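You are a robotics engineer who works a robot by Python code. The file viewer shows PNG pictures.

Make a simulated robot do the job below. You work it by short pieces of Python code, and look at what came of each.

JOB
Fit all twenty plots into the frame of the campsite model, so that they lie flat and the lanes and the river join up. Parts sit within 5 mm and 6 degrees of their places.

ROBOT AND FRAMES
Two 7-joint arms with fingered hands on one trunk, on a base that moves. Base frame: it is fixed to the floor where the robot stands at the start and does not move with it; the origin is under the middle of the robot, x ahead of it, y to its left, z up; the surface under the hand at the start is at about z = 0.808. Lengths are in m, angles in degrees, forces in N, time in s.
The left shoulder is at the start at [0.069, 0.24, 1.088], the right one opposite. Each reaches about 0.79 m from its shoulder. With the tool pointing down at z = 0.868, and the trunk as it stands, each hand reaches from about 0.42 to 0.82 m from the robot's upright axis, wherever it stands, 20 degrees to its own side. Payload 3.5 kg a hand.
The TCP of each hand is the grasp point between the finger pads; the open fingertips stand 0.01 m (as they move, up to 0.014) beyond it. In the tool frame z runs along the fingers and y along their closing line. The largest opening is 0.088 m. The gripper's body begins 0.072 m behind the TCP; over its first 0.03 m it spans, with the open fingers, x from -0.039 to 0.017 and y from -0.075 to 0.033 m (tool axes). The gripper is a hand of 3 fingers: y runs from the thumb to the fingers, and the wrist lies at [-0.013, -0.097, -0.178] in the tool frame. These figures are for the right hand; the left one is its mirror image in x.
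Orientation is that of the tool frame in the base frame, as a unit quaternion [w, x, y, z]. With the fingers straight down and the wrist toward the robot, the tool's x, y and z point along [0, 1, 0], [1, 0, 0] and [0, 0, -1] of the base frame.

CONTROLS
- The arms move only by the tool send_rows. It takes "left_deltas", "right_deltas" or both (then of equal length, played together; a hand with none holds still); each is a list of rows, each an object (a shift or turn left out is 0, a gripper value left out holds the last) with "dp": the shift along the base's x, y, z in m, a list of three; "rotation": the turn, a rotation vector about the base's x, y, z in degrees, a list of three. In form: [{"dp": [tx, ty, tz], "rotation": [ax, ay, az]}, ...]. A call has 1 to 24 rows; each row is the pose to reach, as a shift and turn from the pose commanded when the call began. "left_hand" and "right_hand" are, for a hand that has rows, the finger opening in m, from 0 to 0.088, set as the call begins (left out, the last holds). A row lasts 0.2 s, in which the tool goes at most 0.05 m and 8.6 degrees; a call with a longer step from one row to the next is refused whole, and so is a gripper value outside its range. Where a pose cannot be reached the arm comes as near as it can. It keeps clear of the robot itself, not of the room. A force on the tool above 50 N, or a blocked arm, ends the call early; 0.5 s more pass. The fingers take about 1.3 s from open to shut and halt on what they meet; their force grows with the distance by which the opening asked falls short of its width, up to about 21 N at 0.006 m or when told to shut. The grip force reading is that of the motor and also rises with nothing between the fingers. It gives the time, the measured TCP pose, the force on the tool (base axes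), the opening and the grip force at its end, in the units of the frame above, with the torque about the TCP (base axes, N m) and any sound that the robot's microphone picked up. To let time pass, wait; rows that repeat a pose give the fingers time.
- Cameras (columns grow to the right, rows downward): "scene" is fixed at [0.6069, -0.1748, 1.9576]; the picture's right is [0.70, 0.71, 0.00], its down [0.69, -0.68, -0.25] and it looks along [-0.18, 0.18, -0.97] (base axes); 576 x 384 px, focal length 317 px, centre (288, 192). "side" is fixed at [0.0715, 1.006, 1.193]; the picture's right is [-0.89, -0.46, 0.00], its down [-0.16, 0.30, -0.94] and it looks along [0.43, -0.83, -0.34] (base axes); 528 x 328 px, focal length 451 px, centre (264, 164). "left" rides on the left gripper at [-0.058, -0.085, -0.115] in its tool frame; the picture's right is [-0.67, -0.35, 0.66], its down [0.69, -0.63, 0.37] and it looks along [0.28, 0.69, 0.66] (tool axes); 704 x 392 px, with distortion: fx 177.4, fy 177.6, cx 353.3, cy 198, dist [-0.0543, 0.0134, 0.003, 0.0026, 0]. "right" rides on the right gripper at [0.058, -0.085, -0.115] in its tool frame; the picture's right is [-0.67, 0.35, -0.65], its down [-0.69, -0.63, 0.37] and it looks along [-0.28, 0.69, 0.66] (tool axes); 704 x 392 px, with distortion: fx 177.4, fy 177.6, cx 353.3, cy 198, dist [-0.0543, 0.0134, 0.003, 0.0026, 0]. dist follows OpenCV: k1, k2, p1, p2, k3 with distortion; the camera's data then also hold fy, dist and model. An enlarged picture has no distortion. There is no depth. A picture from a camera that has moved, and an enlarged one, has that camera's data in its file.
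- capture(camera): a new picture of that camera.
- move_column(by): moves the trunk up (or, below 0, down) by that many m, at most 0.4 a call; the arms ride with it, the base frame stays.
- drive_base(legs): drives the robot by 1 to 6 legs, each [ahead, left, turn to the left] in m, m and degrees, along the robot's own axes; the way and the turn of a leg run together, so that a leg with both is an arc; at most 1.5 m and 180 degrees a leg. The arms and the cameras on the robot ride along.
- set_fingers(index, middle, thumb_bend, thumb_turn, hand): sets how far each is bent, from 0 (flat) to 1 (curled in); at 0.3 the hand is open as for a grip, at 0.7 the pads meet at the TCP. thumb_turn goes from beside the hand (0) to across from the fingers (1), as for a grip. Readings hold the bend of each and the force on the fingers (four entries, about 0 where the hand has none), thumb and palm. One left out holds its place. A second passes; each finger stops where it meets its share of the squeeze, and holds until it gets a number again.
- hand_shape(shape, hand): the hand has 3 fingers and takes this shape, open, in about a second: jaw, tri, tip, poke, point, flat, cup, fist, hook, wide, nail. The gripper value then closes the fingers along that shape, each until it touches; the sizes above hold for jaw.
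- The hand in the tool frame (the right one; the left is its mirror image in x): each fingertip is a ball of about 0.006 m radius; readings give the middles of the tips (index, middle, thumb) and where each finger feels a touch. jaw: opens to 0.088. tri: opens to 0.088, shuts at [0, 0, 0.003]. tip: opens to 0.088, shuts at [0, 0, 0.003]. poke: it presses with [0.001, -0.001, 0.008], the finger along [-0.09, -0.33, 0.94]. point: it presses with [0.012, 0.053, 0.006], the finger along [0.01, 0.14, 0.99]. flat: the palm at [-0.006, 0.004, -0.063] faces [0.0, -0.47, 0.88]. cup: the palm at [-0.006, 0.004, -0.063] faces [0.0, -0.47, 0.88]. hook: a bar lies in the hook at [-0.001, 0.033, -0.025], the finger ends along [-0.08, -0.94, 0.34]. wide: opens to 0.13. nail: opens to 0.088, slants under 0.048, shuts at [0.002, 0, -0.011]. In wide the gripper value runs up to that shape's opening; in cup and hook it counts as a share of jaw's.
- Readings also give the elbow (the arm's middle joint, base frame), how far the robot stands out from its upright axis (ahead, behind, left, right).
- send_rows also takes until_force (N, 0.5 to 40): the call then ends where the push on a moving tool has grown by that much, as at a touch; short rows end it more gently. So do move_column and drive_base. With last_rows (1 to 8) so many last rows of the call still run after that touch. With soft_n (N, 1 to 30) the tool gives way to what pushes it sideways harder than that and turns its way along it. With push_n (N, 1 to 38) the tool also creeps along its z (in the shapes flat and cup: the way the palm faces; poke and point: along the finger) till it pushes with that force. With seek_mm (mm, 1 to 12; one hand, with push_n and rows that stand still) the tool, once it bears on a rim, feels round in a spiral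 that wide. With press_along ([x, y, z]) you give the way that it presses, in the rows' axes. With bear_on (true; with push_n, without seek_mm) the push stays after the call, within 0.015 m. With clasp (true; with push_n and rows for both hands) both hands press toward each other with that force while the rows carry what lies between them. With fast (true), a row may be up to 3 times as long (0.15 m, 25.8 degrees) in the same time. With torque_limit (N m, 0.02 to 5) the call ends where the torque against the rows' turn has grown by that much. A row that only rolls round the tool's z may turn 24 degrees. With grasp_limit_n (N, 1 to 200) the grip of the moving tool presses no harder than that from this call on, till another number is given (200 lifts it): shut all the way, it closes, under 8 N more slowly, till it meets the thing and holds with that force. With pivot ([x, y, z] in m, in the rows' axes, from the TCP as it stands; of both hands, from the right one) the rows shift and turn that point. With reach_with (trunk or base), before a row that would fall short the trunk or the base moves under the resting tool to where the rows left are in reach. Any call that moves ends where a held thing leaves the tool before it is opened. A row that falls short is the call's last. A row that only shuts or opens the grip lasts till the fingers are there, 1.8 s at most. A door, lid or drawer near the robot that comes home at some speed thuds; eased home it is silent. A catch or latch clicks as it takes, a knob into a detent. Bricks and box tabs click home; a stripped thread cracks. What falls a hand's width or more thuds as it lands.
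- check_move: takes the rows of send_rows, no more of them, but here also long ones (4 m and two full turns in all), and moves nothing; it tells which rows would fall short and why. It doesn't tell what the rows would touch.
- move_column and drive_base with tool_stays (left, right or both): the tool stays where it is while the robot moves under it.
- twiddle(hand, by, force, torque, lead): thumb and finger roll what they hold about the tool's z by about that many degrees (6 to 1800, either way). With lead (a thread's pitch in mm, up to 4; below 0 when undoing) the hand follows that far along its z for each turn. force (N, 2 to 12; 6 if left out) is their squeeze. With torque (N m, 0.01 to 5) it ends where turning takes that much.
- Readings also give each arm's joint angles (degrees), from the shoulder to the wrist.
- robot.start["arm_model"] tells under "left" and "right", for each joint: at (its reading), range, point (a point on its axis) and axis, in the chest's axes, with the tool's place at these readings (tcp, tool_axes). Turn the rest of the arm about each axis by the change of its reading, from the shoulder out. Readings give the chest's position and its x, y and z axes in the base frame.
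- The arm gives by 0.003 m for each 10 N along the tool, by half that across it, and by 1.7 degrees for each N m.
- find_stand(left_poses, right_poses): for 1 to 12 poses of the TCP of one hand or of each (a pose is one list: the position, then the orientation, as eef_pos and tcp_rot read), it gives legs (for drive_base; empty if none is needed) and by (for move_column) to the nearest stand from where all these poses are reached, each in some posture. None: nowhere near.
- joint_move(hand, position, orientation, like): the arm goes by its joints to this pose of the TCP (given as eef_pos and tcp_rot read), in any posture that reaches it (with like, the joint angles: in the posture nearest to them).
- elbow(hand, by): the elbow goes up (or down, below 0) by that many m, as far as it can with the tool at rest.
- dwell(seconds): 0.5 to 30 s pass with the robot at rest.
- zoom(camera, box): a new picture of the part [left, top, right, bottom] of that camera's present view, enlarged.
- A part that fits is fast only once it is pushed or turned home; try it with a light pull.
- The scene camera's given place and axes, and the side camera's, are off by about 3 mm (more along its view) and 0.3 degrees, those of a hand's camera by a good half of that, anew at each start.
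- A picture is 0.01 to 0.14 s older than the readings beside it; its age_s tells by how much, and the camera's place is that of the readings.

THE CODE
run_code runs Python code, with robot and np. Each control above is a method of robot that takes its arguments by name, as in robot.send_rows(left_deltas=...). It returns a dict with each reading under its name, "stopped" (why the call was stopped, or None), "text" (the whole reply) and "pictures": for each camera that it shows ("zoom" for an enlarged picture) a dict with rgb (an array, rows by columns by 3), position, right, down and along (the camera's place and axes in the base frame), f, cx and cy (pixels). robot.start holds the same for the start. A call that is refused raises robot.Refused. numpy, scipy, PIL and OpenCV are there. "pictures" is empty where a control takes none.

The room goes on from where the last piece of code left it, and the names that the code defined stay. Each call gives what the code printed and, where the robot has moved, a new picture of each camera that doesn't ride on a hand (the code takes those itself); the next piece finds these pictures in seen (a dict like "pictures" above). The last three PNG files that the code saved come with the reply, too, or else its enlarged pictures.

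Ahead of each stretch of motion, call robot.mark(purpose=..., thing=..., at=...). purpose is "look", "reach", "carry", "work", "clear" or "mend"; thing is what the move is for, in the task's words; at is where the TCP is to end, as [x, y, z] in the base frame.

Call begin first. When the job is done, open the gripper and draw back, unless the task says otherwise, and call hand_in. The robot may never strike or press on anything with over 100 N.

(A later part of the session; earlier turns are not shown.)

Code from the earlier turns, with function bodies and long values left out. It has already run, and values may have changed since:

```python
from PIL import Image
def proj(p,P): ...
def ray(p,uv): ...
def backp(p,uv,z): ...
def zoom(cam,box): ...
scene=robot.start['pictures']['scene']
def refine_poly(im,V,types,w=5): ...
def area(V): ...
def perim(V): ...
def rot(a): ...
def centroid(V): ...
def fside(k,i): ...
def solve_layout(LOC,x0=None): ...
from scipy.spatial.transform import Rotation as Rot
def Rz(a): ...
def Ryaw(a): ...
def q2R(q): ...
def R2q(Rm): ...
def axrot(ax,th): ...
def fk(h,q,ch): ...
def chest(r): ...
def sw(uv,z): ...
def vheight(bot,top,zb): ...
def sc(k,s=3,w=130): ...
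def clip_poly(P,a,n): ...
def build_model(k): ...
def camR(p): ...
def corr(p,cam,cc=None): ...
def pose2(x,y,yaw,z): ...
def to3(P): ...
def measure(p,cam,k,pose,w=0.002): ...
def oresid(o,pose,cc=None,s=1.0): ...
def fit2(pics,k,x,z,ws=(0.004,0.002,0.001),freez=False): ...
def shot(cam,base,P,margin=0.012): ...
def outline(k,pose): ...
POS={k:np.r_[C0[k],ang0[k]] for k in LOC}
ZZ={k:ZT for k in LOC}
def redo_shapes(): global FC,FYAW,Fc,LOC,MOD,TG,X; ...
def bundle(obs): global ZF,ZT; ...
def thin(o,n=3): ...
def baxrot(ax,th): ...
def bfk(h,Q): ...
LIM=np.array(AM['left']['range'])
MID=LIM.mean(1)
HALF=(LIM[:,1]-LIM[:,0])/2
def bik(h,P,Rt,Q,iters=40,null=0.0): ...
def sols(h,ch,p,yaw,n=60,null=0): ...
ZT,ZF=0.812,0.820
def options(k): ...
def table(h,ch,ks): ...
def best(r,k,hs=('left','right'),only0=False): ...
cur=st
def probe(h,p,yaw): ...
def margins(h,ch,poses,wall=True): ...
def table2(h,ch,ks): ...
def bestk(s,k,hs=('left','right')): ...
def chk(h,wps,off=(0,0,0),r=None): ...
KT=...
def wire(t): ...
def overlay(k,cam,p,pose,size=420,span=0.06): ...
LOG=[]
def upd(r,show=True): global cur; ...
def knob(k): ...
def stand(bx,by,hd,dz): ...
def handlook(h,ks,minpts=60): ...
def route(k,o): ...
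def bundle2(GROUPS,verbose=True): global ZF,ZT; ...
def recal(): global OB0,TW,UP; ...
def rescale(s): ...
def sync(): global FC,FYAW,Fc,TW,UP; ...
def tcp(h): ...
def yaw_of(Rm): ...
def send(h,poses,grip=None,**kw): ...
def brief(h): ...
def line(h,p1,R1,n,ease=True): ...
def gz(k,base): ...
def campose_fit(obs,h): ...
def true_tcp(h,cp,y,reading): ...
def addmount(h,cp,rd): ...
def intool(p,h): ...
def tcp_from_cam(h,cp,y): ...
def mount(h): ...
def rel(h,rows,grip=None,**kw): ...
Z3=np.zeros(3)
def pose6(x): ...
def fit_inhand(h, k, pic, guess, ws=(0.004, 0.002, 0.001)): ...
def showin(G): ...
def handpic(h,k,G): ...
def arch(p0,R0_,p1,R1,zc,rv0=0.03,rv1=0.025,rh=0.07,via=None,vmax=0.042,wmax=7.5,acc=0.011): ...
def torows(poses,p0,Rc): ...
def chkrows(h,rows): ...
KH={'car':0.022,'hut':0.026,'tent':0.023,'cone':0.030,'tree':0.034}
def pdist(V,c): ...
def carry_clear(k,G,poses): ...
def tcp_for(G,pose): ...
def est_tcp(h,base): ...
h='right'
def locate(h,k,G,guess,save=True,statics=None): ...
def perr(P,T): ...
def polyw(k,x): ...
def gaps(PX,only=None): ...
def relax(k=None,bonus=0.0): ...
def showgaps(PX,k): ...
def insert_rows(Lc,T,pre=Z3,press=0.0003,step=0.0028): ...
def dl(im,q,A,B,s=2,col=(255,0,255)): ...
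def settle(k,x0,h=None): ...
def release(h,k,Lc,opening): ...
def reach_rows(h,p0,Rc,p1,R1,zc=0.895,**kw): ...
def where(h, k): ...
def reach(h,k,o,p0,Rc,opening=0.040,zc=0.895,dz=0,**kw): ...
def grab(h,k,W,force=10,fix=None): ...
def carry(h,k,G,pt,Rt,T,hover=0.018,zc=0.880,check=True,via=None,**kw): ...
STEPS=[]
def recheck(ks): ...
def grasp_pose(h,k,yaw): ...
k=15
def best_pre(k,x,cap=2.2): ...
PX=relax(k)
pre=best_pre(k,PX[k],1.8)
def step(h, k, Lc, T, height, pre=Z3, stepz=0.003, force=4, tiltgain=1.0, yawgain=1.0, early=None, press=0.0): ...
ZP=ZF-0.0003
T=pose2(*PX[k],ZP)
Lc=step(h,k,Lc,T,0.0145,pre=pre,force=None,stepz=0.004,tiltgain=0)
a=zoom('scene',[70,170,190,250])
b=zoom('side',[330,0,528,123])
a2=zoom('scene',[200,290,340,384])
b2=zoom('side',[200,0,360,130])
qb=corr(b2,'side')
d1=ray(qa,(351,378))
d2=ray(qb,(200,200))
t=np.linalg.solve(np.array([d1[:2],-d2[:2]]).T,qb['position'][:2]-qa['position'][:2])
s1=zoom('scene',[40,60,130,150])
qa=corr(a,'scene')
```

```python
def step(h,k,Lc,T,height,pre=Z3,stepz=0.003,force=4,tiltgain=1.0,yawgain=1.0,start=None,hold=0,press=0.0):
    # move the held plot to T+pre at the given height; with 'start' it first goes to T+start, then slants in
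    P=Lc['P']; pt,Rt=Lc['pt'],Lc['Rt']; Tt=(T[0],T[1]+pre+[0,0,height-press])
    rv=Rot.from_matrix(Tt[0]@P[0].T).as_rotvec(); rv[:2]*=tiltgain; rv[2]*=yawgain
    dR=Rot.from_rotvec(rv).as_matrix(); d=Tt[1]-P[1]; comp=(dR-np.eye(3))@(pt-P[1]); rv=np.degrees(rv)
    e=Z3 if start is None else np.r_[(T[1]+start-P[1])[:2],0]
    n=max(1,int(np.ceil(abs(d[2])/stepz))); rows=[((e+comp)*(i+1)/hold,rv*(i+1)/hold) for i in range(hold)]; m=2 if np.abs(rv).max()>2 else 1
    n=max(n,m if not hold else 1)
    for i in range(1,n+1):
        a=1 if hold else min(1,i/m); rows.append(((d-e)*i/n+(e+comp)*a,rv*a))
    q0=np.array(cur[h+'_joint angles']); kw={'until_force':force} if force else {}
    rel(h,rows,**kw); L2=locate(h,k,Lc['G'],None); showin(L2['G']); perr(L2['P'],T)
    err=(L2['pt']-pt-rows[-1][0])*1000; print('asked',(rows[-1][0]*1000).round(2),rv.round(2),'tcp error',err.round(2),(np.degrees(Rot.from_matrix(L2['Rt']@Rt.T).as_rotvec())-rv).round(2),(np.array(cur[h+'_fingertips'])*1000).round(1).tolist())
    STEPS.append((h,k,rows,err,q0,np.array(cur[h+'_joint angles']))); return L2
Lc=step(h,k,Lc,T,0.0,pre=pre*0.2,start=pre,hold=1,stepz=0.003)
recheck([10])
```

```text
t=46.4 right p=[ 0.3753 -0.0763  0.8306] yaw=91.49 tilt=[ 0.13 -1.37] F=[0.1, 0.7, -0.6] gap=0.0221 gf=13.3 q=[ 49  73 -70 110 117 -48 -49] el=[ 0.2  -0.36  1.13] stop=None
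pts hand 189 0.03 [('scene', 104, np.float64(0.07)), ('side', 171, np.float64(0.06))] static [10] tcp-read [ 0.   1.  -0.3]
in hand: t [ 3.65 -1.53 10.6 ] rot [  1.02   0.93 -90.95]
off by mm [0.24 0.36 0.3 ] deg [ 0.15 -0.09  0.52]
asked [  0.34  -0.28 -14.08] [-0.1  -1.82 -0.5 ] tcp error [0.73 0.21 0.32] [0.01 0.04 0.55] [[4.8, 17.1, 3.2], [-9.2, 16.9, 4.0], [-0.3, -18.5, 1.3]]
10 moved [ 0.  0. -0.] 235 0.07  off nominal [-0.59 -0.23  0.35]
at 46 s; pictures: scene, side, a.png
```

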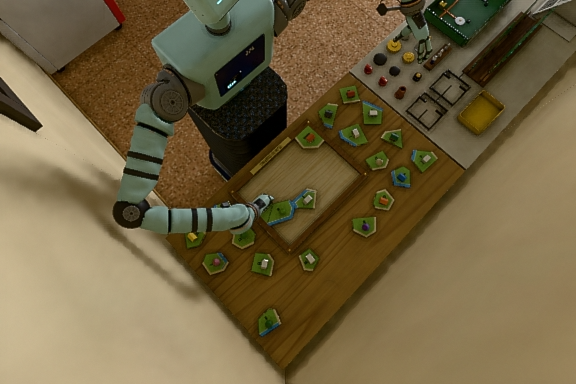

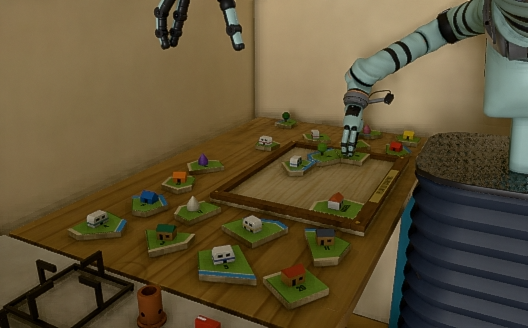

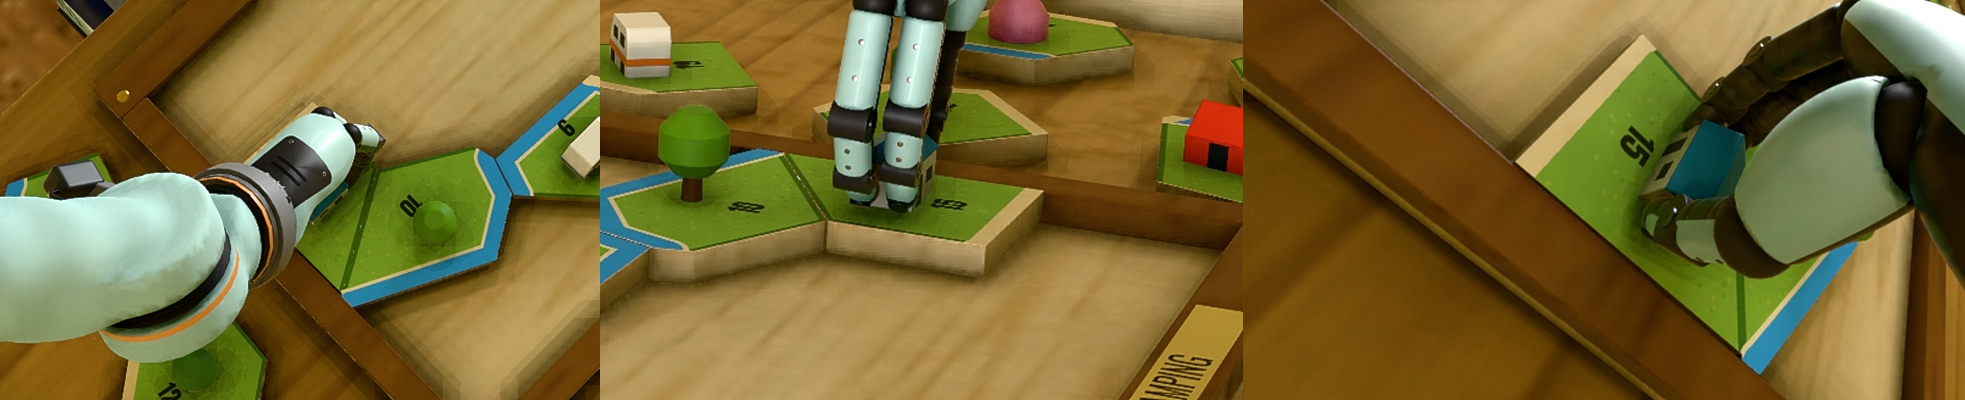

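```python
release(h,k,Lc,0.044)
def elbow_worst(h,ch,poses):
    S=ch[0]+ch[1]@(np.array([0.0342,0.2387 if h=='left' else -0.2387,0.001])); out=[]
    for p,Rm in poses:
        Wp=p+Rm@np.array([-0.013 if h=='right' else 0.013,-0.097,-0.178]); d=np.linalg.norm(Wp-S); u=(Wp-S)/d
        a=(0.305**2-0.29**2+d*d)/(2*d); r=np.sqrt(max(0,0.305**2-a*a)); out.append(S[1]+a*u[1]-r*np.sqrt(1-u[1]**2))
    return np.array(out)
ch=chest(cur); print(elbow_worst(h,ch,[tcp(h)]),cur['right_elbow'])
for dz in (0.02,0.04,0.055,0.07):
    c2=stand(-0.0013,0.14,0,dz); tb=table2('right',c2,[8,18,19]); print(dz,{kk:v.round().tolist() for kk,v in tb.items() if v.min()>-20})
for zc in (0.875,0.895):
    rows,poses=reach_rows(h,Lc['pt'],Lc['Rt'],np.r_[knob(8),0.885],Ryaw(-35),zc); print(elbow_worst(h,ch,poses).round(3),chkrows(h,rows))
```

```text
t=47.8 right p=[ 0.3752 -0.0766  0.8301] yaw=91.49 tilt=[ 0.13 -1.37] F=[-0.2, 0.2, 0.1] gap=0.0432 gf=0.1 q=[ 48  73 -70 110 117 -48 -49] el=[ 0.2  -0.36  1.13] stop=None
shift on release [-0.19 -0.25 -0.07] 103 0.05 off target [0.05 0.11 0.45]
gaps of 15 {10: [0.39, 0.54], -1: [1.41, 0.47]} | later {}
[-0.35483821] [0.1996, -0.357, 1.1311]
0.02 {(8, 0): [11.0, 11.0], (18, 0): [30.0, 3.0], (19, -90): [19.0, 0.0], (19, 90): [18.0, 5.0]}
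0.04 {(8, -60): [14.0, 0.0], (8, -30): [24.0, 13.0], (8, 0): [11.0, 14.0], (18, 0): [24.0, 6.0], (19, 90): [23.0, 9.0]}
0.055 {(8, -30): [24.0, 16.0], (8, 0): [11.0, 16.0], (18, 0): [14.0, 9.0], (19, 90): [24.0, 12.0]}
0.07 {(8, -30): [20.0, 18.0], (8, 0): [11.0, 19.0], (19, 0): [13.0, -6.0], (19, 90): [16.0, 15.0]}
[-0.356 -0.358 -0.363 -0.367 -0.369 -0.369 -0.369 -0.368 -0.367 -0.364
 -0.36  -0.355 -0.349 -0.34  -0.33  -0.316 -0.298 -0.272 -0.242 -0.198
 -0.198] OK
[-0.356 -0.358 -0.362 -0.367 -0.37  -0.371 -0.372 -0.371 -0.37  -0.368
 -0.366 -0.362 -0.357 -0.35  -0.342 -0.331 -0.317 -0.299 -0.274 -0.243
 -0.198 -0.198] OK
at 48 s; pictures: scene, side, 550_zoom.png
```

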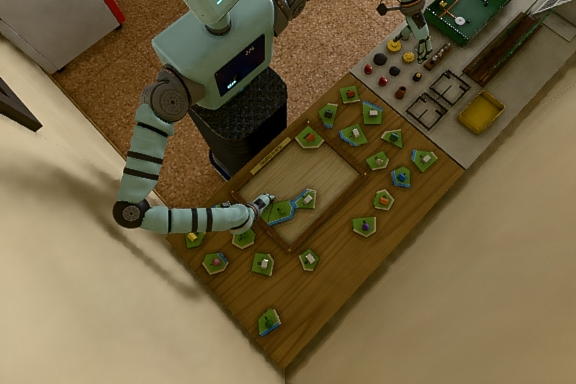

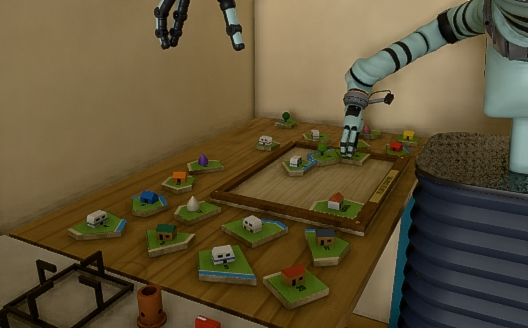

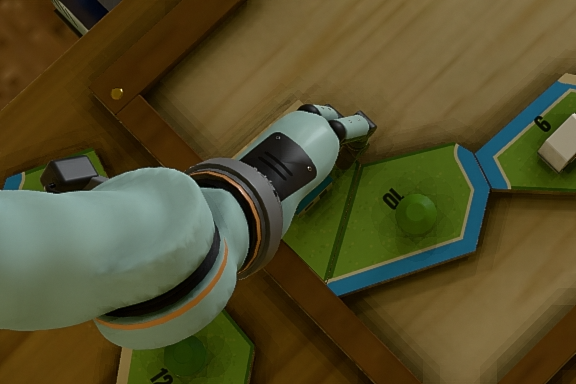

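```python
k=8; p1,R1=grasp_pose(h,k,-35)
robot.mark(purpose='reach',thing='plot 8',at=[float(v) for v in p1])
upd(robot.elbow(hand='right',by=-0.12),False); brief(h)
pe,Re=est_tcp(h,robot.capture(camera=h)['pictures'][h]); print(((pe-Lc['pt'])*1000).round(1))
rows,poses=reach_rows(h,pe,Re,p1+[0,0,0.042],R1,0.885,via=[[0.47,-0.07,0.885]]); c=chkrows(h,rows); print(len(rows),c,elbow_worst(h,chest(cur),poses).round(3))
if c=='OK' and len(rows)<=24 and cur['right_elbow'][1]>-0.34:
    rel(h,rows); print(cur['stands out'])
```

```text
t=49.0 right p=[ 0.3743 -0.0769  0.8306] yaw=91.49 tilt=[ 0.25 -1.37] F=[-0.4, 0.1, -0.3] gap=0.0433 gf=0.0 q=[ 21  54 -28 109 109 -83 -35] el=[ 0.14 -0.33  1.02] stop=None
[-0.6 -1.2  0.4]
22 OK [-0.356 -0.359 -0.361 -0.357 -0.352 -0.347 -0.345 -0.344 -0.345 -0.345
 -0.344 -0.342 -0.338 -0.333 -0.326 -0.317 -0.304 -0.287 -0.262 -0.228
 -0.197 -0.198]
t=54.3 right p=[ 0.6817 -0.3344  0.8782] yaw=-35.08 tilt=[-0.01  0.51] F=[0.8, 0.5, -0.1] gap=0.0433 gf=0.1 q=[ 64  39 -26  25  48 -61  50] el=[ 0.32 -0.22  1.1 ] stop=None
[0.727, 0.23, 0.607, 0.521]
at 54 s; pictures: scene, side
```

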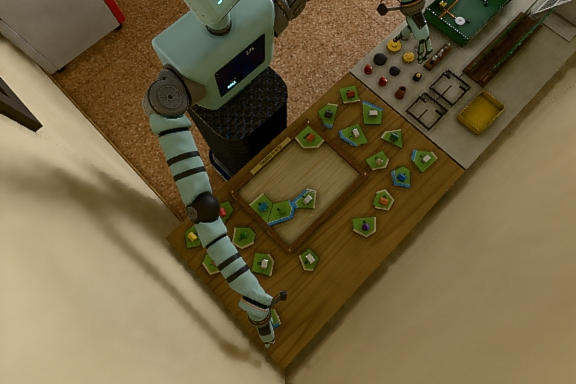

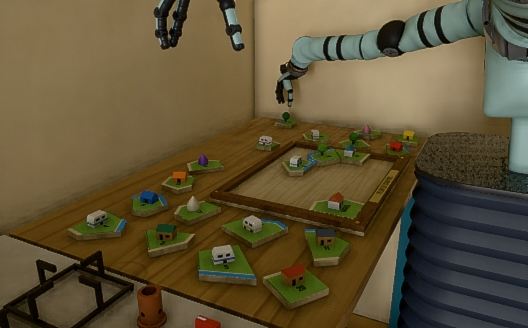

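```python
pt,Rt=where(h,k); print(((pt-p1)*1000).round(1))
if np.linalg.norm((pt-p1)[:2])<0.005:
    upd(robot.move_column(by=-0.04),False); brief(h); print(cur['chest position'],cur['chest axes'][0])
    pt,Rt=where(h,k); print(((pt-p1)*1000).round(1))
```

```text
seen [(8, 130)] knob foot in tool [-2.3 -3.  66.1] yaw diff -24.9
[ 2.1 -0.7 42. ]
t=55.4 right p=[ 0.6791 -0.3371  0.8388] yaw=-35.13 tilt=[-0.06  0.36] F=[0.0, -0.1, -0.4] gap=0.0433 gf=0.1 q=[ 58  36  -4  40  34 -72  50] el=[ 0.31 -0.23  1.02] stop=None
[0.0141, 0.1376, 1.1497] [0.99, 0.0011, -0.1411]
seen [(8, 109)] knob foot in tool [-0.6 -2.3 27. ] yaw diff -24.96
[ 0.  -1.5  3. ]
at 55 s; pictures: scene, side, b.png
```

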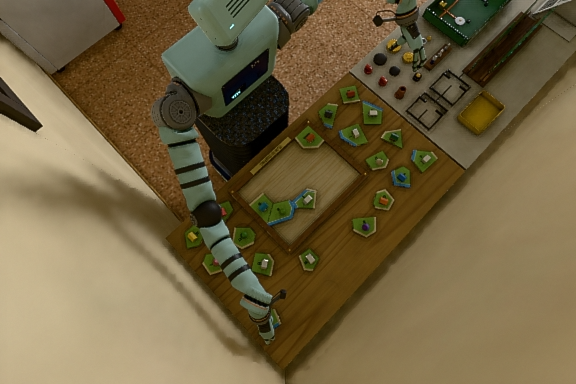

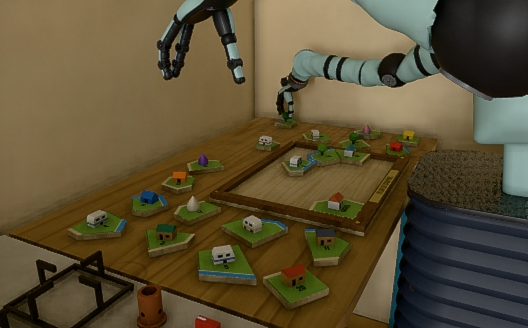

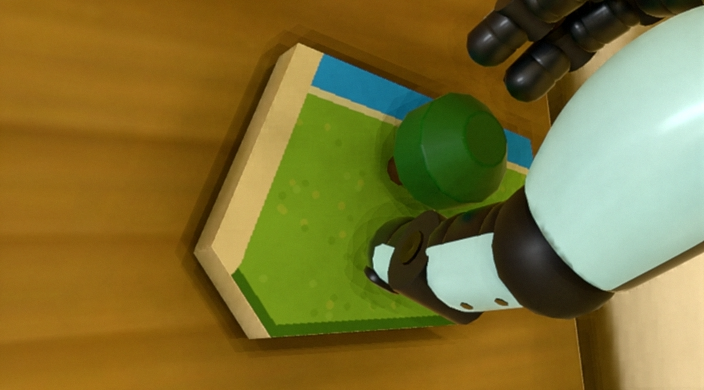

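```python
def grab(h,k,W,force=7,fix=None):
    pt,Rt=W[:2]; fix=Z3 if fix is None else fix; pt=pt+fix
    rel(h,[(fix,Z3)]+([(fix,Z3)] if np.any(fix) else []),grip=0.0,grasp_limit_n=force)
    print(cur[h+'_fingertips'],cur.get(h+'_touch'),cur[h+'_finger forces'])
    Pp=pose2(*POS[k],ZZ[k]); G=(Rt.T@Pp[0],(Pp[1]-pt)@Rt); showin(G)
    pic,base=handpic(h,k,G); G,n,e=fit_inhand(h,k,pic,G); showin(G); print(n,round(e,3))
    Image.fromarray(np.clip(pic['rgb']*1.5,0,255).astype(np.uint8)).save('b.png')
    return G,pt,Rt
recheck([9,10,15]); PX=relax(k); showgaps(PX,k); T=pose2(*PX[k],ZP); pre=best_pre(k,PX[k],2.2)
G,pt,Rt=grab(h,k,(pt,Rt),force=7,fix=p1-pt)
print(cur['right_finger_gap'])
```

```text
9 moved [-0.    0.   -0.01] 185 0.12  off nominal [-0.06 -0.46  0.47]
10 moved [-0. -0.  0.] 235 0.07  off nominal [-0.59 -0.23  0.35]
15 moved [-0.17  0.11 -0.06] 253 0.08  off nominal [-0.26 -0.21  0.42]
gaps of 8 {9: [0.58, 0.74], 10: [1.05, 1.31]} | later {14: [0.64, 0.69], 18: [1.04, 0.81], 13: [1.34, 0.74], 7: [0.6, 0.88]}
pre [-1.75  0.75  0.  ] clearance 2.22
t=56.4 right p=[ 0.6802 -0.3347  0.8349] yaw=-35.08 tilt=[-0.01  0.51] F=[0.2, 0.1, -0.5] gap=0.0236 gf=0.0 q=[ 58  36  -4  40  34 -72  50] el=[ 0.31 -0.23  1.02] stop=None
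[[0.0046, 0.0165, 0.0033], [-0.0093, 0.0183, 0.0029], [-0.0002, -0.0184, 0.0033]] [None, None, [-0.0005, -0.0121, 0.003]] [0.2, 0.0, 0.1, 0.0, 0.4, 0.0]
in hand: t [-4.4  -6.82 24.06] rot [ 0.26 -0.35 24.96]
in hand: t [-4.68 -5.9  22.94] rot [-0.06 -1.51 24.82]
119 0.039
0.0236
at 56 s; pictures: scene, side, b.png
```

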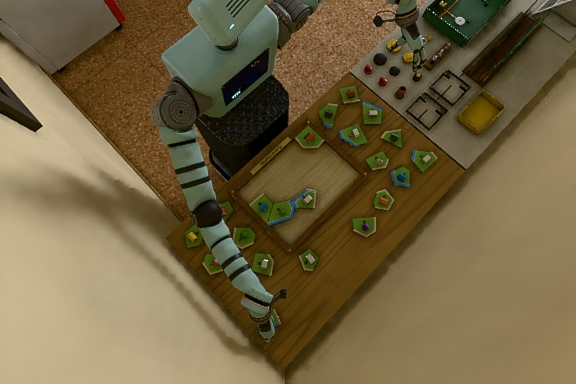

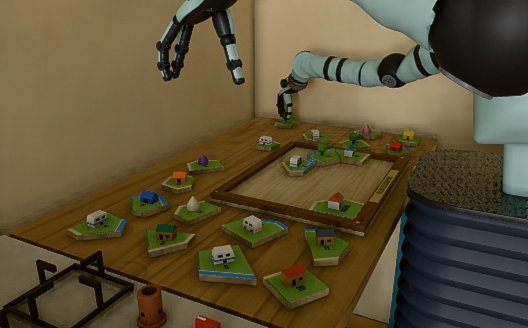

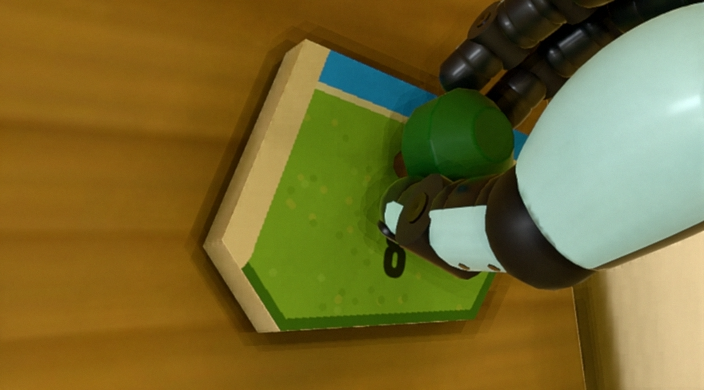

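```python
rel(h,[(Z3,Z3)],grip=0.0,grasp_limit_n=7); print(cur[h+'_fingertips'],cur.get(h+'_touch'),cur[h+'_finger forces'])
pic,base=handpic(h,k,G); G,n,e=fit_inhand(h,k,pic,G); showin(G)
if cur['right_finger forces'][4]>3: Lc=carry(h,k,G,pt,Rt,(T[0],T[1]+pre*2),hover=0.026)
```

```text
t=57.1 right p=[ 0.6804 -0.3346  0.8346] yaw=-35.08 tilt=[-0.01  0.51] F=[0.1, 0.4, -0.7] gap=0.0217 gf=6.5 q=[ 58  36  -4  40  34 -72  50] el=[ 0.31 -0.23  1.02] stop=None
[[0.0051, 0.0147, 0.0025], [-0.0087, 0.0168, 0.0026], [0.0004, -0.015, 0.0018]] [[0.0025, 0.0119, 0.003], [-0.0066, 0.0129, 0.0025], [-0.0003, -0.0115, 0.0021]] [3.0, 1.7, 0.1, 0.1, 4.6, 0.0]
in hand: t [-5.31 -5.07 22.32] rot [-0.14 -0.8  24.44]
18 rows, clearance (np.float64(0.014), 10) OK
t=61.9 right p=[0.4138 0.0638 0.8675] yaw=-24.24 tilt=[0.49 0.72] F=[0.0, 0.1, -0.7] gap=0.021 gf=7.1 q=[  25   -2  -32  122   40 -156  115] el=[ 0.17 -0.07  0.86] stop=None
pts hand 121 0.12 [('scene', 84, np.float64(0.07)), ('side', 152, np.float64(0.05))] static [9, 10, 15, 16] tcp-read [-1.   0.3 -1.1]
in hand: t [-3.49 -6.44 22.12] rot [ 2.24  0.15 19.25]
off by mm [ 0.79  4.02 24.62] deg [ 2.57  0.45 -5.42]
tcp off plan [ 1.29  1.74 -1.6 ]
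at 62 s; pictures: scene, side, a.png
```

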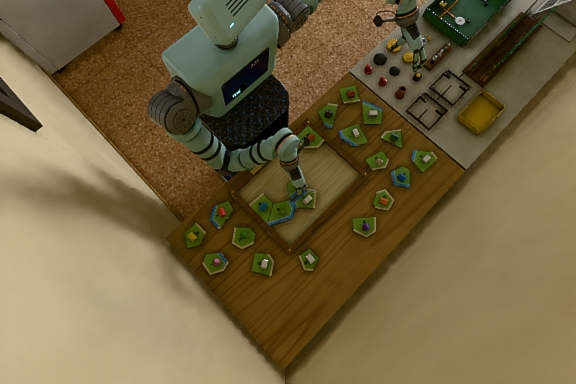

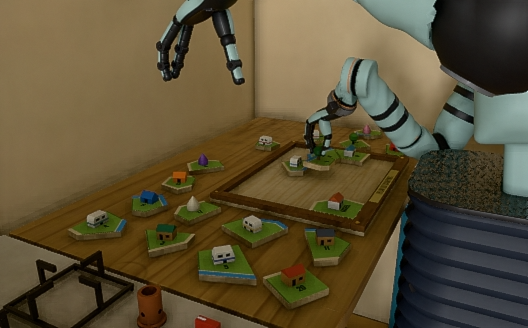

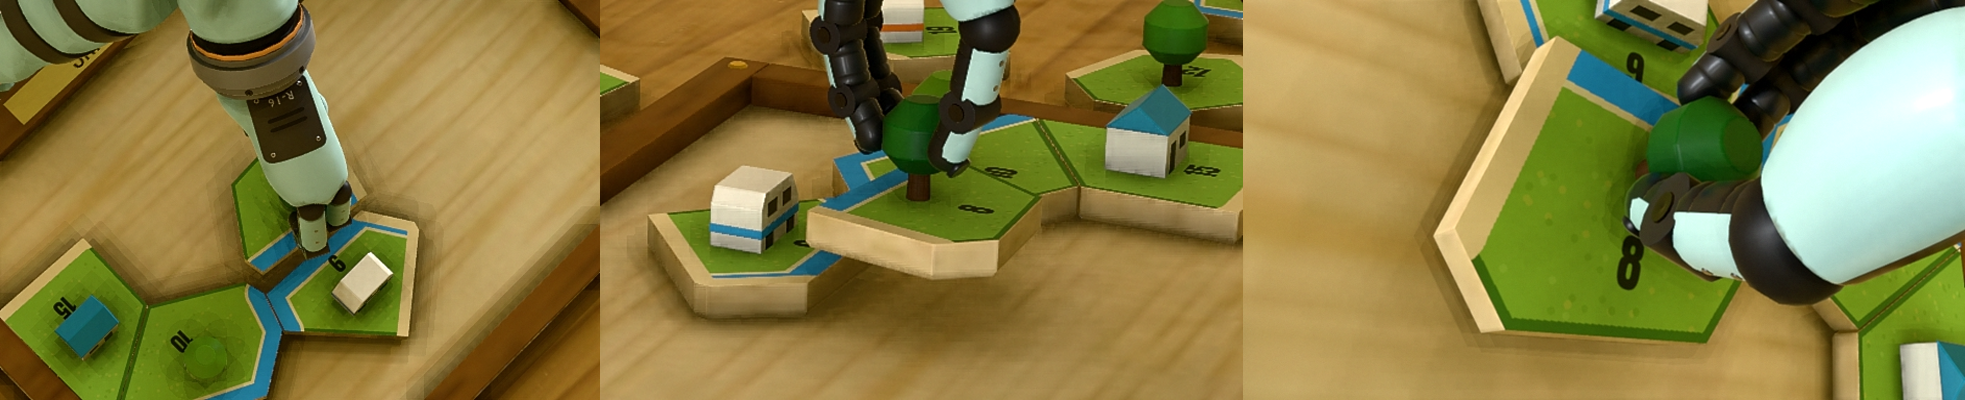

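```python
iA=len(LOG)
upd(robot.elbow(hand='right',by=0.17),False); brief(h); print(cur['robot x, y, heading'])
def simulate(h,q,ch,poses,Wt=np.ones(7),gain=0.0,power=1,sub=2,qref=None):
    q=np.array(q,float)[None]; out=[]
    p,Rm,_,_=bfk(h,q); p0,R0_=poses[0]; dp=p[0]-ch[1].T@(p0-ch[0]); dR=(ch[1].T@R0_).T@Rm[0]
    for (pa,Ra),(pb,Rb) in zip(poses[:-1],poses[1:]):
        rv=Rot.from_matrix(Rb@Ra.T).as_rotvec()
        for s in np.arange(1,sub+1)/sub:
            P=ch[1].T@(pa+(pb-pa)*s-ch[0])+dp; Rt=ch[1].T@Rot.from_rotvec(rv*s).as_matrix()@Ra@dR
            for it in range(3):
                p,Rm,pts,axs=bfk(h,q); e=np.r_[P-p[0],0.2*Rot.from_matrix(Rt@Rm[0].T).as_rotvec()]
                J=np.concatenate([np.cross(axs[0],p[0]-pts[0]),0.2*axs[0]],1).T
                Jp=(J*Wt).T@np.linalg.inv((J*Wt)@J.T+1e-5*np.eye(6)); dq=Jp@e
                if gain and it==0:
                    u=(q[0]-(MID if qref is None else qref))/HALF; z=-gain*np.sign(u)*np.abs(u)**power; dq+=z-Jp@(J@z)
                q=np.clip(q+np.degrees(dq),LIM[:,0],LIM[:,1])
        out.append((q[0].copy(),bfk(h,q)[2][0]@ch[1].T+ch[0]))
    return out
moves=[]
for a_,b_ in zip(LOG[:-1],LOG[1:]):
    pa,pb=np.array(a_['right_eef_pos']),np.array(b_['right_eef_pos'])
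    if np.linalg.norm(pa-pb)>0.15 and a_['clock']>5:
        Ra,Rb=q2R(a_['right_tcp_rot']),q2R(b_['right_tcp_rot']); via=[[0.47,-0.07,0.885]] if abs(a_['clock']-49)<0.1 else None
        moves.append((a_,b_,[(pa,Ra)]+arch(pa,Ra,pb,Rb,0.895,via=via)))
for a_,b_,ps in moves:
    print('real',np.round(a_['right_joint angles']),'->',np.round(b_['right_joint angles']),np.round(b_['right_elbow'],2))
    for g,pw in ((0,1),(0.02,1),(0.1,5)):
        o=simulate('right',a_['right_joint angles'],chest(a_),ps,gain=g,power=pw); print('    sim',g,pw,o[-1][0].round(),o[-1][1][3].round(2))
```

```text
t=62.3 right p=[0.4138 0.0638 0.8675] yaw=-24.24 tilt=[0.49 0.72] F=[0.5, -0.5, -0.7] gap=0.0206 gf=6.9 q=[  25   -2  -32  122   40 -156  115] el=[ 0.17 -0.07  0.86] stop=None
[-0.0013, 0.1396, 0.1]
real [ 65.  50. -71.  54.  77. -43.  43.] -> [  67.   51.  -83.  119.   74. -116.  159.] [ 0.3  -0.26  1.12]
    sim 0 1 [  66.   51.  -82.  119.   74. -117.  159.] [ 0.3  -0.27  1.12]
    sim 0.02 1 [  60.   50.  -75.  119.   73. -122.  156.] [ 0.29 -0.27  1.09]
    sim 0.1 5 [  63.   51.  -78.  119.   74. -120.  158.] [ 0.29 -0.27  1.11]
real [  66.   49.  -83.  115.   76. -118.  166.] -> [ 56.  66. -73.  80.  71. -88. 136.] [ 0.24 -0.33  1.13]
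    sim 0 1 [ 57.  67. -75.  81.  71. -87. 137.] [ 0.24 -0.33  1.13]
    sim 0.02 1 [ 53.  66. -68.  81.  70. -90. 136.] [ 0.23 -0.34  1.12]
    sim 0.1 5 [ 55.  67. -71.  81.  70. -89. 136.] [ 0.23 -0.34  1.13]
real [ 56.  66. -73.  80.  71. -88. 136.] -> [ 67.  42. -80. 110.  57. -93. 119.] [ 0.32 -0.22  1.1 ]
    sim 0 1 [ 66.  41. -79. 109.  57. -93. 118.] [ 0.31 -0.23  1.09]
    sim 0.02 1 [ 60.  40. -72. 109.  55. -97. 114.] [ 0.3  -0.23  1.07]
    sim 0.1 5 [ 63.  41. -75. 109.  56. -95. 116.] [ 0.31 -0.23  1.08]
real [ 64.  40. -81. 108.  53. -94. 123.] -> [ 71.  29. -74.  55.  62. -53.  66.] [ 0.34 -0.16  1.09]
    sim 0 1 [ 71.  29. -75.  54.  63. -53.  66.] [ 0.34 -0.16  1.09]
    sim 0.02 1 [ 68.  27. -67.  54.  59. -56.  63.] [ 0.33 -0.16  1.08]
    sim 0.1 5 [ 70.  28. -71.  54.  61. -54.  64.] [ 0.33 -0.16  1.09]
real [ 71.  29. -74.  55.  62. -53.  66.] -> [ 50.  75. -68. 114. 120. -52. -45.] [ 0.2  -0.36  1.15]
    sim 0 1 [ 49.  75. -67. 113. 121. -52. -45.] [ 0.2  -0.36  1.14]
    sim 0.02 1 [ 42.  73. -58. 113. 118. -58. -42.] [ 0.19 -0.36  1.12]
    sim 0.1 5 [ 46.  74. -63. 113. 120. -55. -44.] [ 0.19 -0.36  1.14]
real [ 21.  54. -28. 109. 109. -83. -35.] -> [ 64.  39. -26.  25.  48. -61.  50.] [ 0.32 -0.22  1.1 ]
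    sim 0 1 [ 66.  38. -28.  23.  48. -60.  49.] [ 0.32 -0.22  1.11]
    sim 0.02 1 [ 66.  38. -29.  23.  49. -60.  49.] [ 0.32 -0.22  1.11]
    sim 0.1 5 [ 66.  38. -29.  23.  49. -60.  49.] [ 0.32 -0.22  1.11]
real [ 58.  36.  -4.  40.  34. -72.  50.] -> [  25.   -2.  -32.  122.   40. -156.  115.] [ 0.17 -0.07  0.86]
    sim 0 1 [  22.   -8.  -29.  122.   26. -148.  101.] [ 0.14 -0.04  0.86]
    sim 0.02 1 [  20.  -11.  -28.  121.   19. -143.   94.] [ 0.13 -0.02  0.86]
    sim 0.1 5 [  20.  -11.  -28.  121.   20. -143.   94.] [ 0.13 -0.03  0.86]
at 62 s; pictures: scene, side
```

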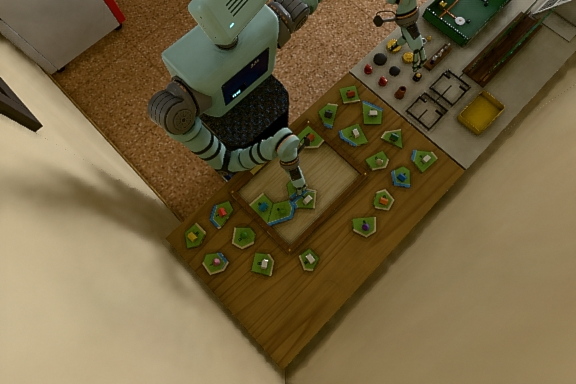

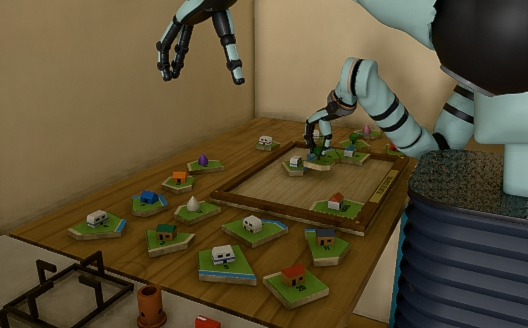

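```python
print([l for l in cur['text'].split('\n') if not l.startswith(('left_','right_'))])
ch=chest(cur); p,Rm=tcp(h)
def selfmotion(h,q,ch,n=60,stepd=3.0,sign=1):
    q=np.array(q,float)[None]; P,Rt,_,_=bfk(h,q); out=[]; prev=None
    for i in range(n):
        p,Rm,pts,axs=bfk(h,q); J=np.concatenate([np.cross(axs[0],p[0]-pts[0]),0.2*axs[0]],1).T; v=np.linalg.svd(J)[2][-1]
        v=v*np.sign(v@prev) if prev is not None else v*np.sign(v[2])*-sign
        prev=v; q,err,pts=bik(h,P,Rt,q+v*stepd,iters=3); out.append((q[0].copy(),pts[0]@ch[1].T+ch[0],err[0]))
        if err[0]>0.001: break
    return out
for sg in (1,-1):
    for q,pts,e in selfmotion(h,cur['right_joint angles'],ch,sign=sg)[::4]: print(sg,q.round(),pts[3].round(3))
for j in (2,12,14,19,7,18): 
    ps=shot('scene',scene,outline(j,pose2(*POS[j],ZT)),0.015); x,ob,e=fit2([('scene',ps)],j,POS[j],ZT); print(j,((x[:3]-POS[j])*[1000,1000,57.3]).round(2),len(ob[0]['idx']) if ob else 0)
b=zoom('side',[380,90,500,200]); Image.fromarray(b['rgb']).save('b.png')
```

```text
['clock: 62.3', 'right hand out of reach, approached as far as the arm can: row 1', 'trunk travel left (down, up): [-0.226, 0.229]', 'robot x, y, heading: [-0.0013, 0.1396, 0.1]', 'stands out: [0.464, 0.23, 0.609, 0.3]', 'chest position: [0.0135, 0.1405, 1.1492]', 'chest axes: [[0.9901, 0.001, -0.1403], [-0.0013, 1.0, -0.0016], [0.1403, 0.0018, 0.9901]]']
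1 [  26.   -1.  -32.  122.   42. -157.  117.] [ 0.166 -0.069  0.864]
1 [  27.    2.  -33.  122.   49. -162.  124.] [ 0.175 -0.08   0.867]
-1 [  25.   -2.  -31.  122.   38. -155.  113.] [ 0.161 -0.063  0.863]
-1 [  23.   -5.  -30.  121.   31. -150.  105.] [ 0.15  -0.049  0.862]
-1 [  21.   -9.  -28.  121.   24. -146.   98.] [ 0.14  -0.035  0.862]
-1 [  19.  -12.  -27.  121.   17. -141.   91.] [ 0.129 -0.019  0.863]
-1 [  18.  -16.  -25.  121.   10. -135.   84.] [ 0.118 -0.003  0.865]
-1 [  16.  -19.  -24.  121.    3. -130.   77.] [0.106 0.015 0.87 ]
-1 [  14.  -23.  -22.  121.   -3. -125.   70.] [0.096 0.03  0.875]
2 [ 0.01  0.02 -0.05] 220
12 [ 0.05 -0.01 -0.14] 202
14 [-0.01  0.01 -0.02] 210
19 [-0.03  0.01  0.03] 220
7 [ 0.02 -0.09 -0.1 ] 181
18 [ 0.05  0.04 -0.04] 174
at 62 s; pictures: b.png
```

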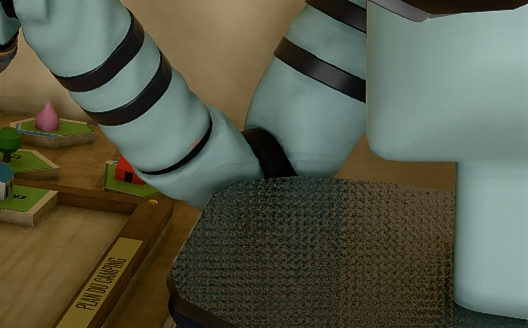

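```python
def arm_clear(h,poses,q=None,ch=None,start=None,show=True):
    ch=chest(cur) if ch is None else ch; q=cur[h+'_joint angles'] if q is None else q
    o=simulate(h,q,ch,[tcp(h) if start is None else start]+list(poses)); wt=wl=wk=9; mj=99
    for qq,pts in o:
        S=[(pts[3],0.062)]+[(pts[3]+(pts[5]-pts[3])*s,0.05) for s in (.25,.5,.75,1)]+[(pts[3]+(pts[1]-pts[3])*s,0.06) for s in (.3,.6)]
        for c,r in S:
            wt=min(wt,np.hypot(max(0,0.205-c[0]),c[2]-0.80)-r); wl=min(wl,c[1]+0.425-r)
            for j in POS:
                wk=min(wk,np.linalg.norm(c-np.r_[knob(j),ZZ[j]+KH[KT[j]]-0.012])-r-0.016)
        mj=min(mj,(HALF-np.abs(qq-MID)).min())
    if show: print(f'arm: table {wt:.3f} wall {wl:.3f} knobs {wk:.3f} joints {mj:.0f} end',o[-1][0].round().astype(int),o[-1][1][3].round(2))
    return min(wt,wl,wk),mj,o[-1][0]
Lc=locate(h,k,Lc['G'],None); showin(Lc['G']); perr(Lc['P'],T)
p1,R1=tcp_for(Lc['G'],T); arm_clear(h,line(h,p1,R1,6)); print(chkrows(h,torows(line(h,p1,R1,6),*tcp(h))))
arm_clear(h,line(h,*tcp(h),1))
```

```text
pts hand 121 0.09 [('scene', 85, np.float64(0.06)), ('side', 152, np.float64(0.06))] static [9, 10, 15, 16] tcp-read [-0.9  0.3 -1.1]
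in hand: t [-4.09 -6.25 22.25] rot [ 2.39  0.16 21.06]
off by mm [-2.67  4.86 24.51] deg [ 2.72  0.44 -3.62]
arm: table 0.011 wall 0.261 knobs 0.074 joints 8 end [  26    6  -37  120   40 -149  114] [ 0.17 -0.1   0.86]
OK
arm: table 0.014 wall 0.278 knobs 0.104 joints 8 end [  25   -2  -32  122   40 -156  115] [ 0.16 -0.07  0.86]
at 62 s; pictures: scene, side, a.png
```

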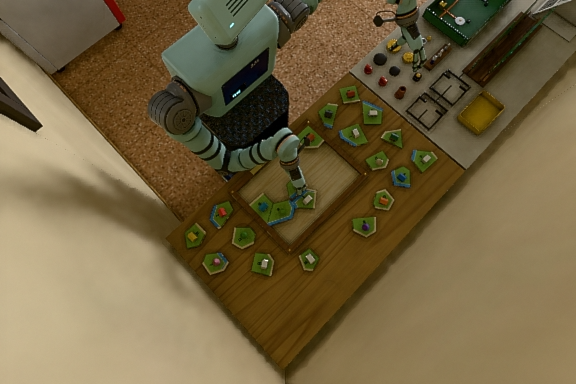

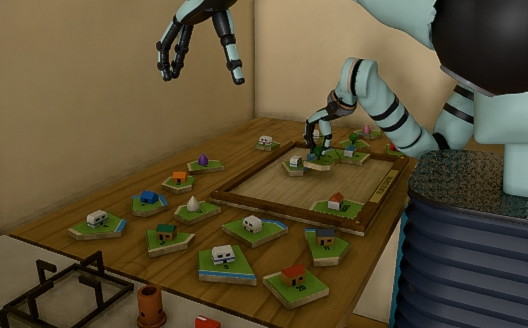

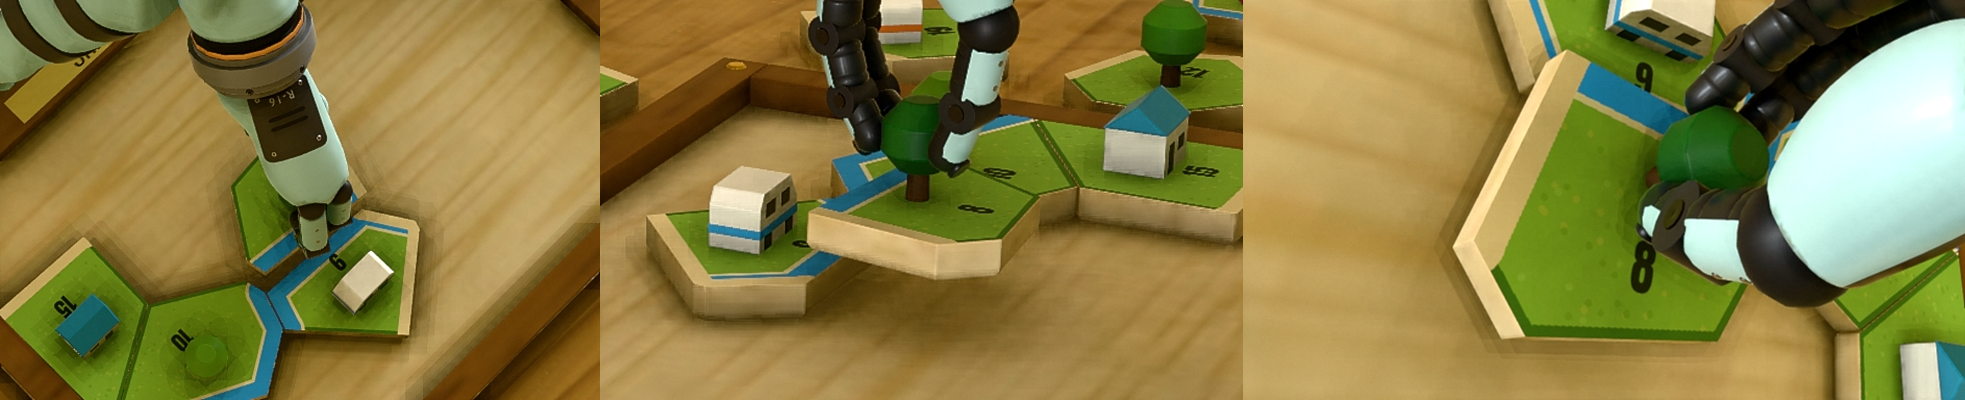

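```python
print((np.array(cur[h+'_fingertips'])*1000).round(1).tolist(),cur[h+'_finger forces'])
Lc=step(h,k,Lc,T,0.0145,pre=pre*1.2,force=None,stepz=0.0035); print(cur[h+'_finger forces'])
```

```text
[[4.8, 14.7, 2.8], [-8.6, 15.6, 2.8], [1.6, -15.9, 2.3]] [2.9, 2.8, 0.0, 0.0, 5.5, 0.1]
t=63.3 right p=[0.4135 0.0608 0.8563] yaw=-20.76 tilt=[-2.48 -0.04] F=[0.2, -0.3, -0.4] gap=0.0206 gf=6.8 q=[  26    4  -36  121   42 -154  115] el=[ 0.17 -0.09  0.87] stop=None
pts hand 121 0.08 [('scene', 94, np.float64(0.07)), ('side', 154, np.float64(0.08))] static [9, 10, 15, 16] tcp-read [ 0.2  1.6 -0.5]
in hand: t [-4.09 -6.22 22.39] rot [ 2.5   0.07 21.08]
off by mm [-1.78  1.54 14.05] deg [-0.07 -0.34  0.07]
asked [  0.29  -2.43 -10.04] [-2.72 -0.44  3.62] tcp error [ 0.2   0.73 -0.29] [-0.17 -0.22  0.04] [[4.8, 14.7, 2.8], [-8.6, 15.6, 2.8], [1.6, -15.9, 2.3]]
[2.9, 2.9, 0.0, 0.1, 5.5, 0.0]
at 63 s; pictures: scene, side, a.png
```

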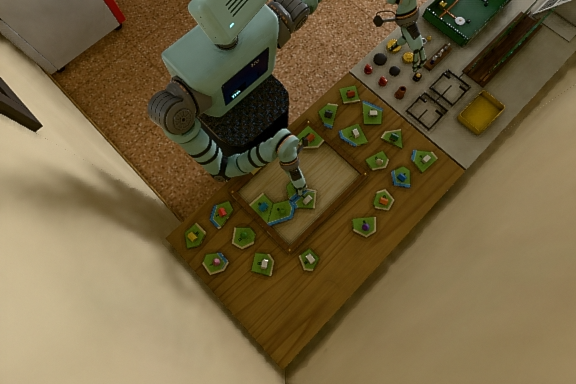

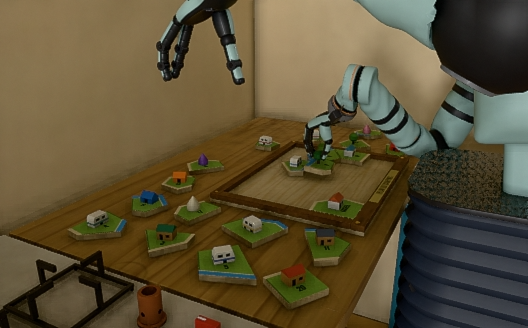

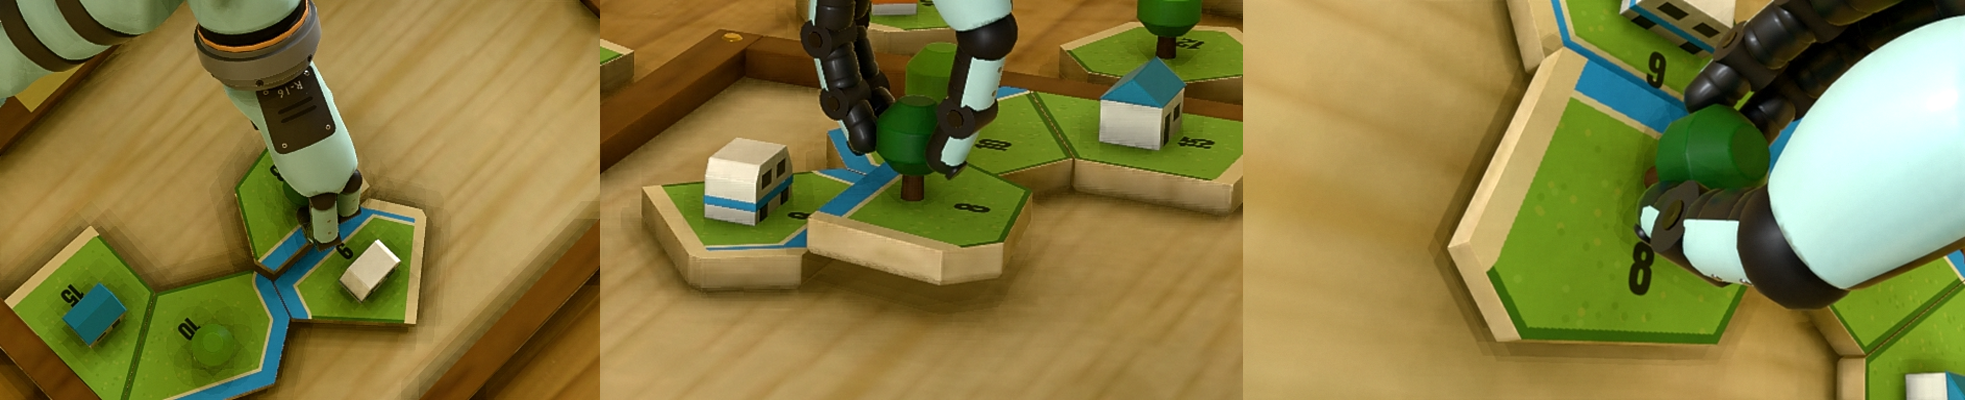

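```python
Lc=step(h,k,Lc,T,0.0,pre=pre*0.1,stepz=0.003); print(cur[h+'_finger forces']); recheck([9,10])
```

```text
t=64.7 right p=[0.4145 0.0599 0.8423] yaw=-20.52 tilt=[-2.14  0.47] F=[1.0, 0.5, -0.3] gap=0.0206 gf=7.1 q=[  26    6  -37  120   41 -150  115] el=[ 0.17 -0.1   0.87] stop=None
pts hand 121 0.08 [('scene', 93, np.float64(0.06)), ('side', 153, np.float64(0.06))] static [9, 10, 15, 16] tcp-read [ 0.1  0.5 -0.3]
in hand: t [-4.12 -6.23 22.41] rot [ 2.49  0.05 21.03]
off by mm [-0.76 -0.7   0.27] deg [0.27 0.11 0.02]
asked [  1.74  -1.5  -14.09] [ 0.07  0.34 -0.07] tcp error [-0.53 -0.85  0.29] [0.29 0.12 0.08] [[4.8, 14.7, 2.8], [-8.6, 15.6, 2.8], [1.6, -15.9, 2.3]]
[2.9, 2.9, 0.1, 0.0, 5.4, 0.0]
9 moved [ 0.04 -0.    0.04] 169 0.11  off nominal [-0.02 -0.46  0.51]
10 moved [-0.  0.  0.] 235 0.07  off nominal [-0.59 -0.23  0.36]
at 65 s; pictures: scene, side, a.png
```

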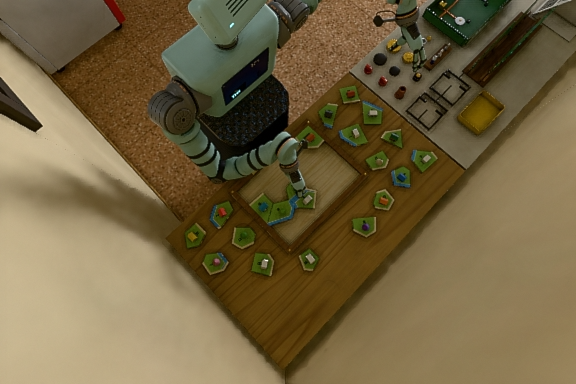

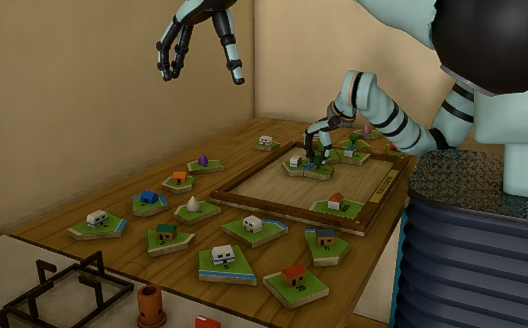

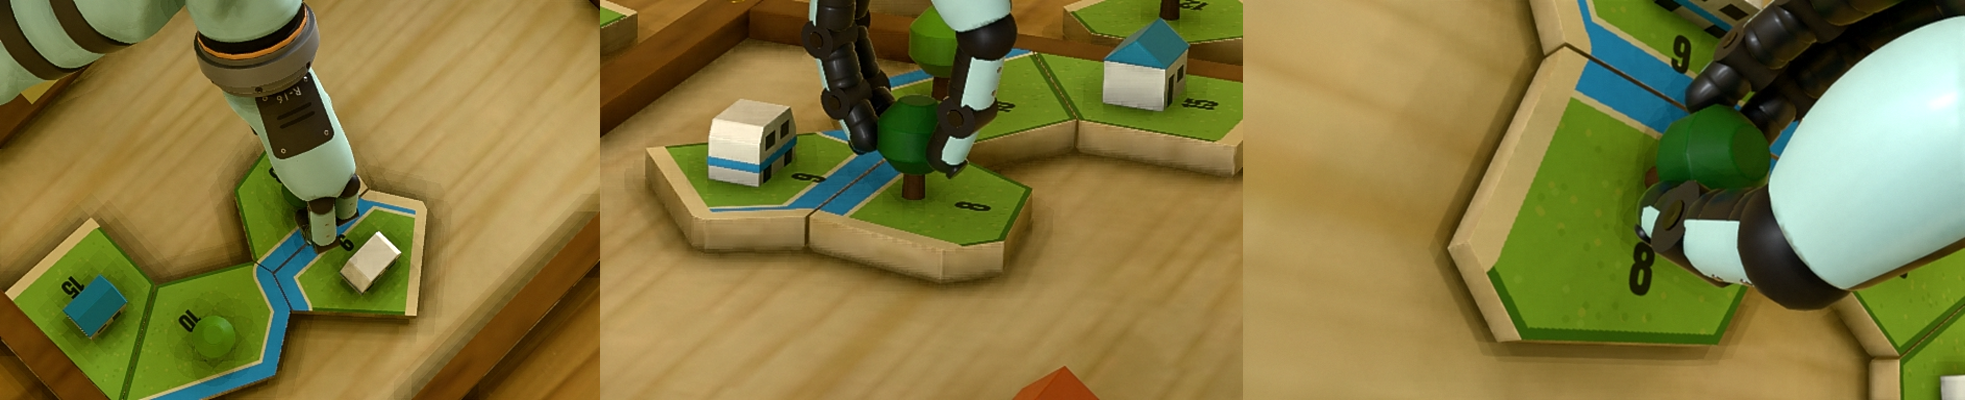

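```python
Lc=step(h,k,Lc,T,0.0002,pre=np.array([0.0003,0.0002,0]),force=None,tiltgain=0,yawgain=0); recheck([9])
```

```text
t=65.1 right p=[0.4166 0.0608 0.8419] yaw=-20.52 tilt=[-2.14  0.47] F=[-0.3, -0.6, -0.3] gap=0.0206 gf=7.1 q=[  27    6  -37  120   41 -150  115] el=[ 0.18 -0.11  0.87] stop=None
pts hand 121 0.08 [('scene', 93, np.float64(0.06)), ('side', 155, np.float64(0.11))] static [9, 10, 15, 16] tcp-read [-0.7  0.2 -0.2]
in hand: t [-4.23 -6.21 22.28] rot [ 2.35 -0.08 21.11]
off by mm [0.11 0.02 0.1 ] deg [ 0.11 -0.02  0.1 ]
asked [ 1.06  0.9  -0.07] [-0. -0. -0.] tcp error [-0.18 -0.07 -0.23] [-0.   -0.02 -0.  ] [[4.8, 14.7, 2.8], [-8.6, 15.6, 2.8], [1.6, -15.9, 2.3]]
9 moved [ 0.01 -0.    0.01] 165 0.1  off nominal [-0.02 -0.47  0.52]
at 65 s; pictures: scene, side, a.png
```

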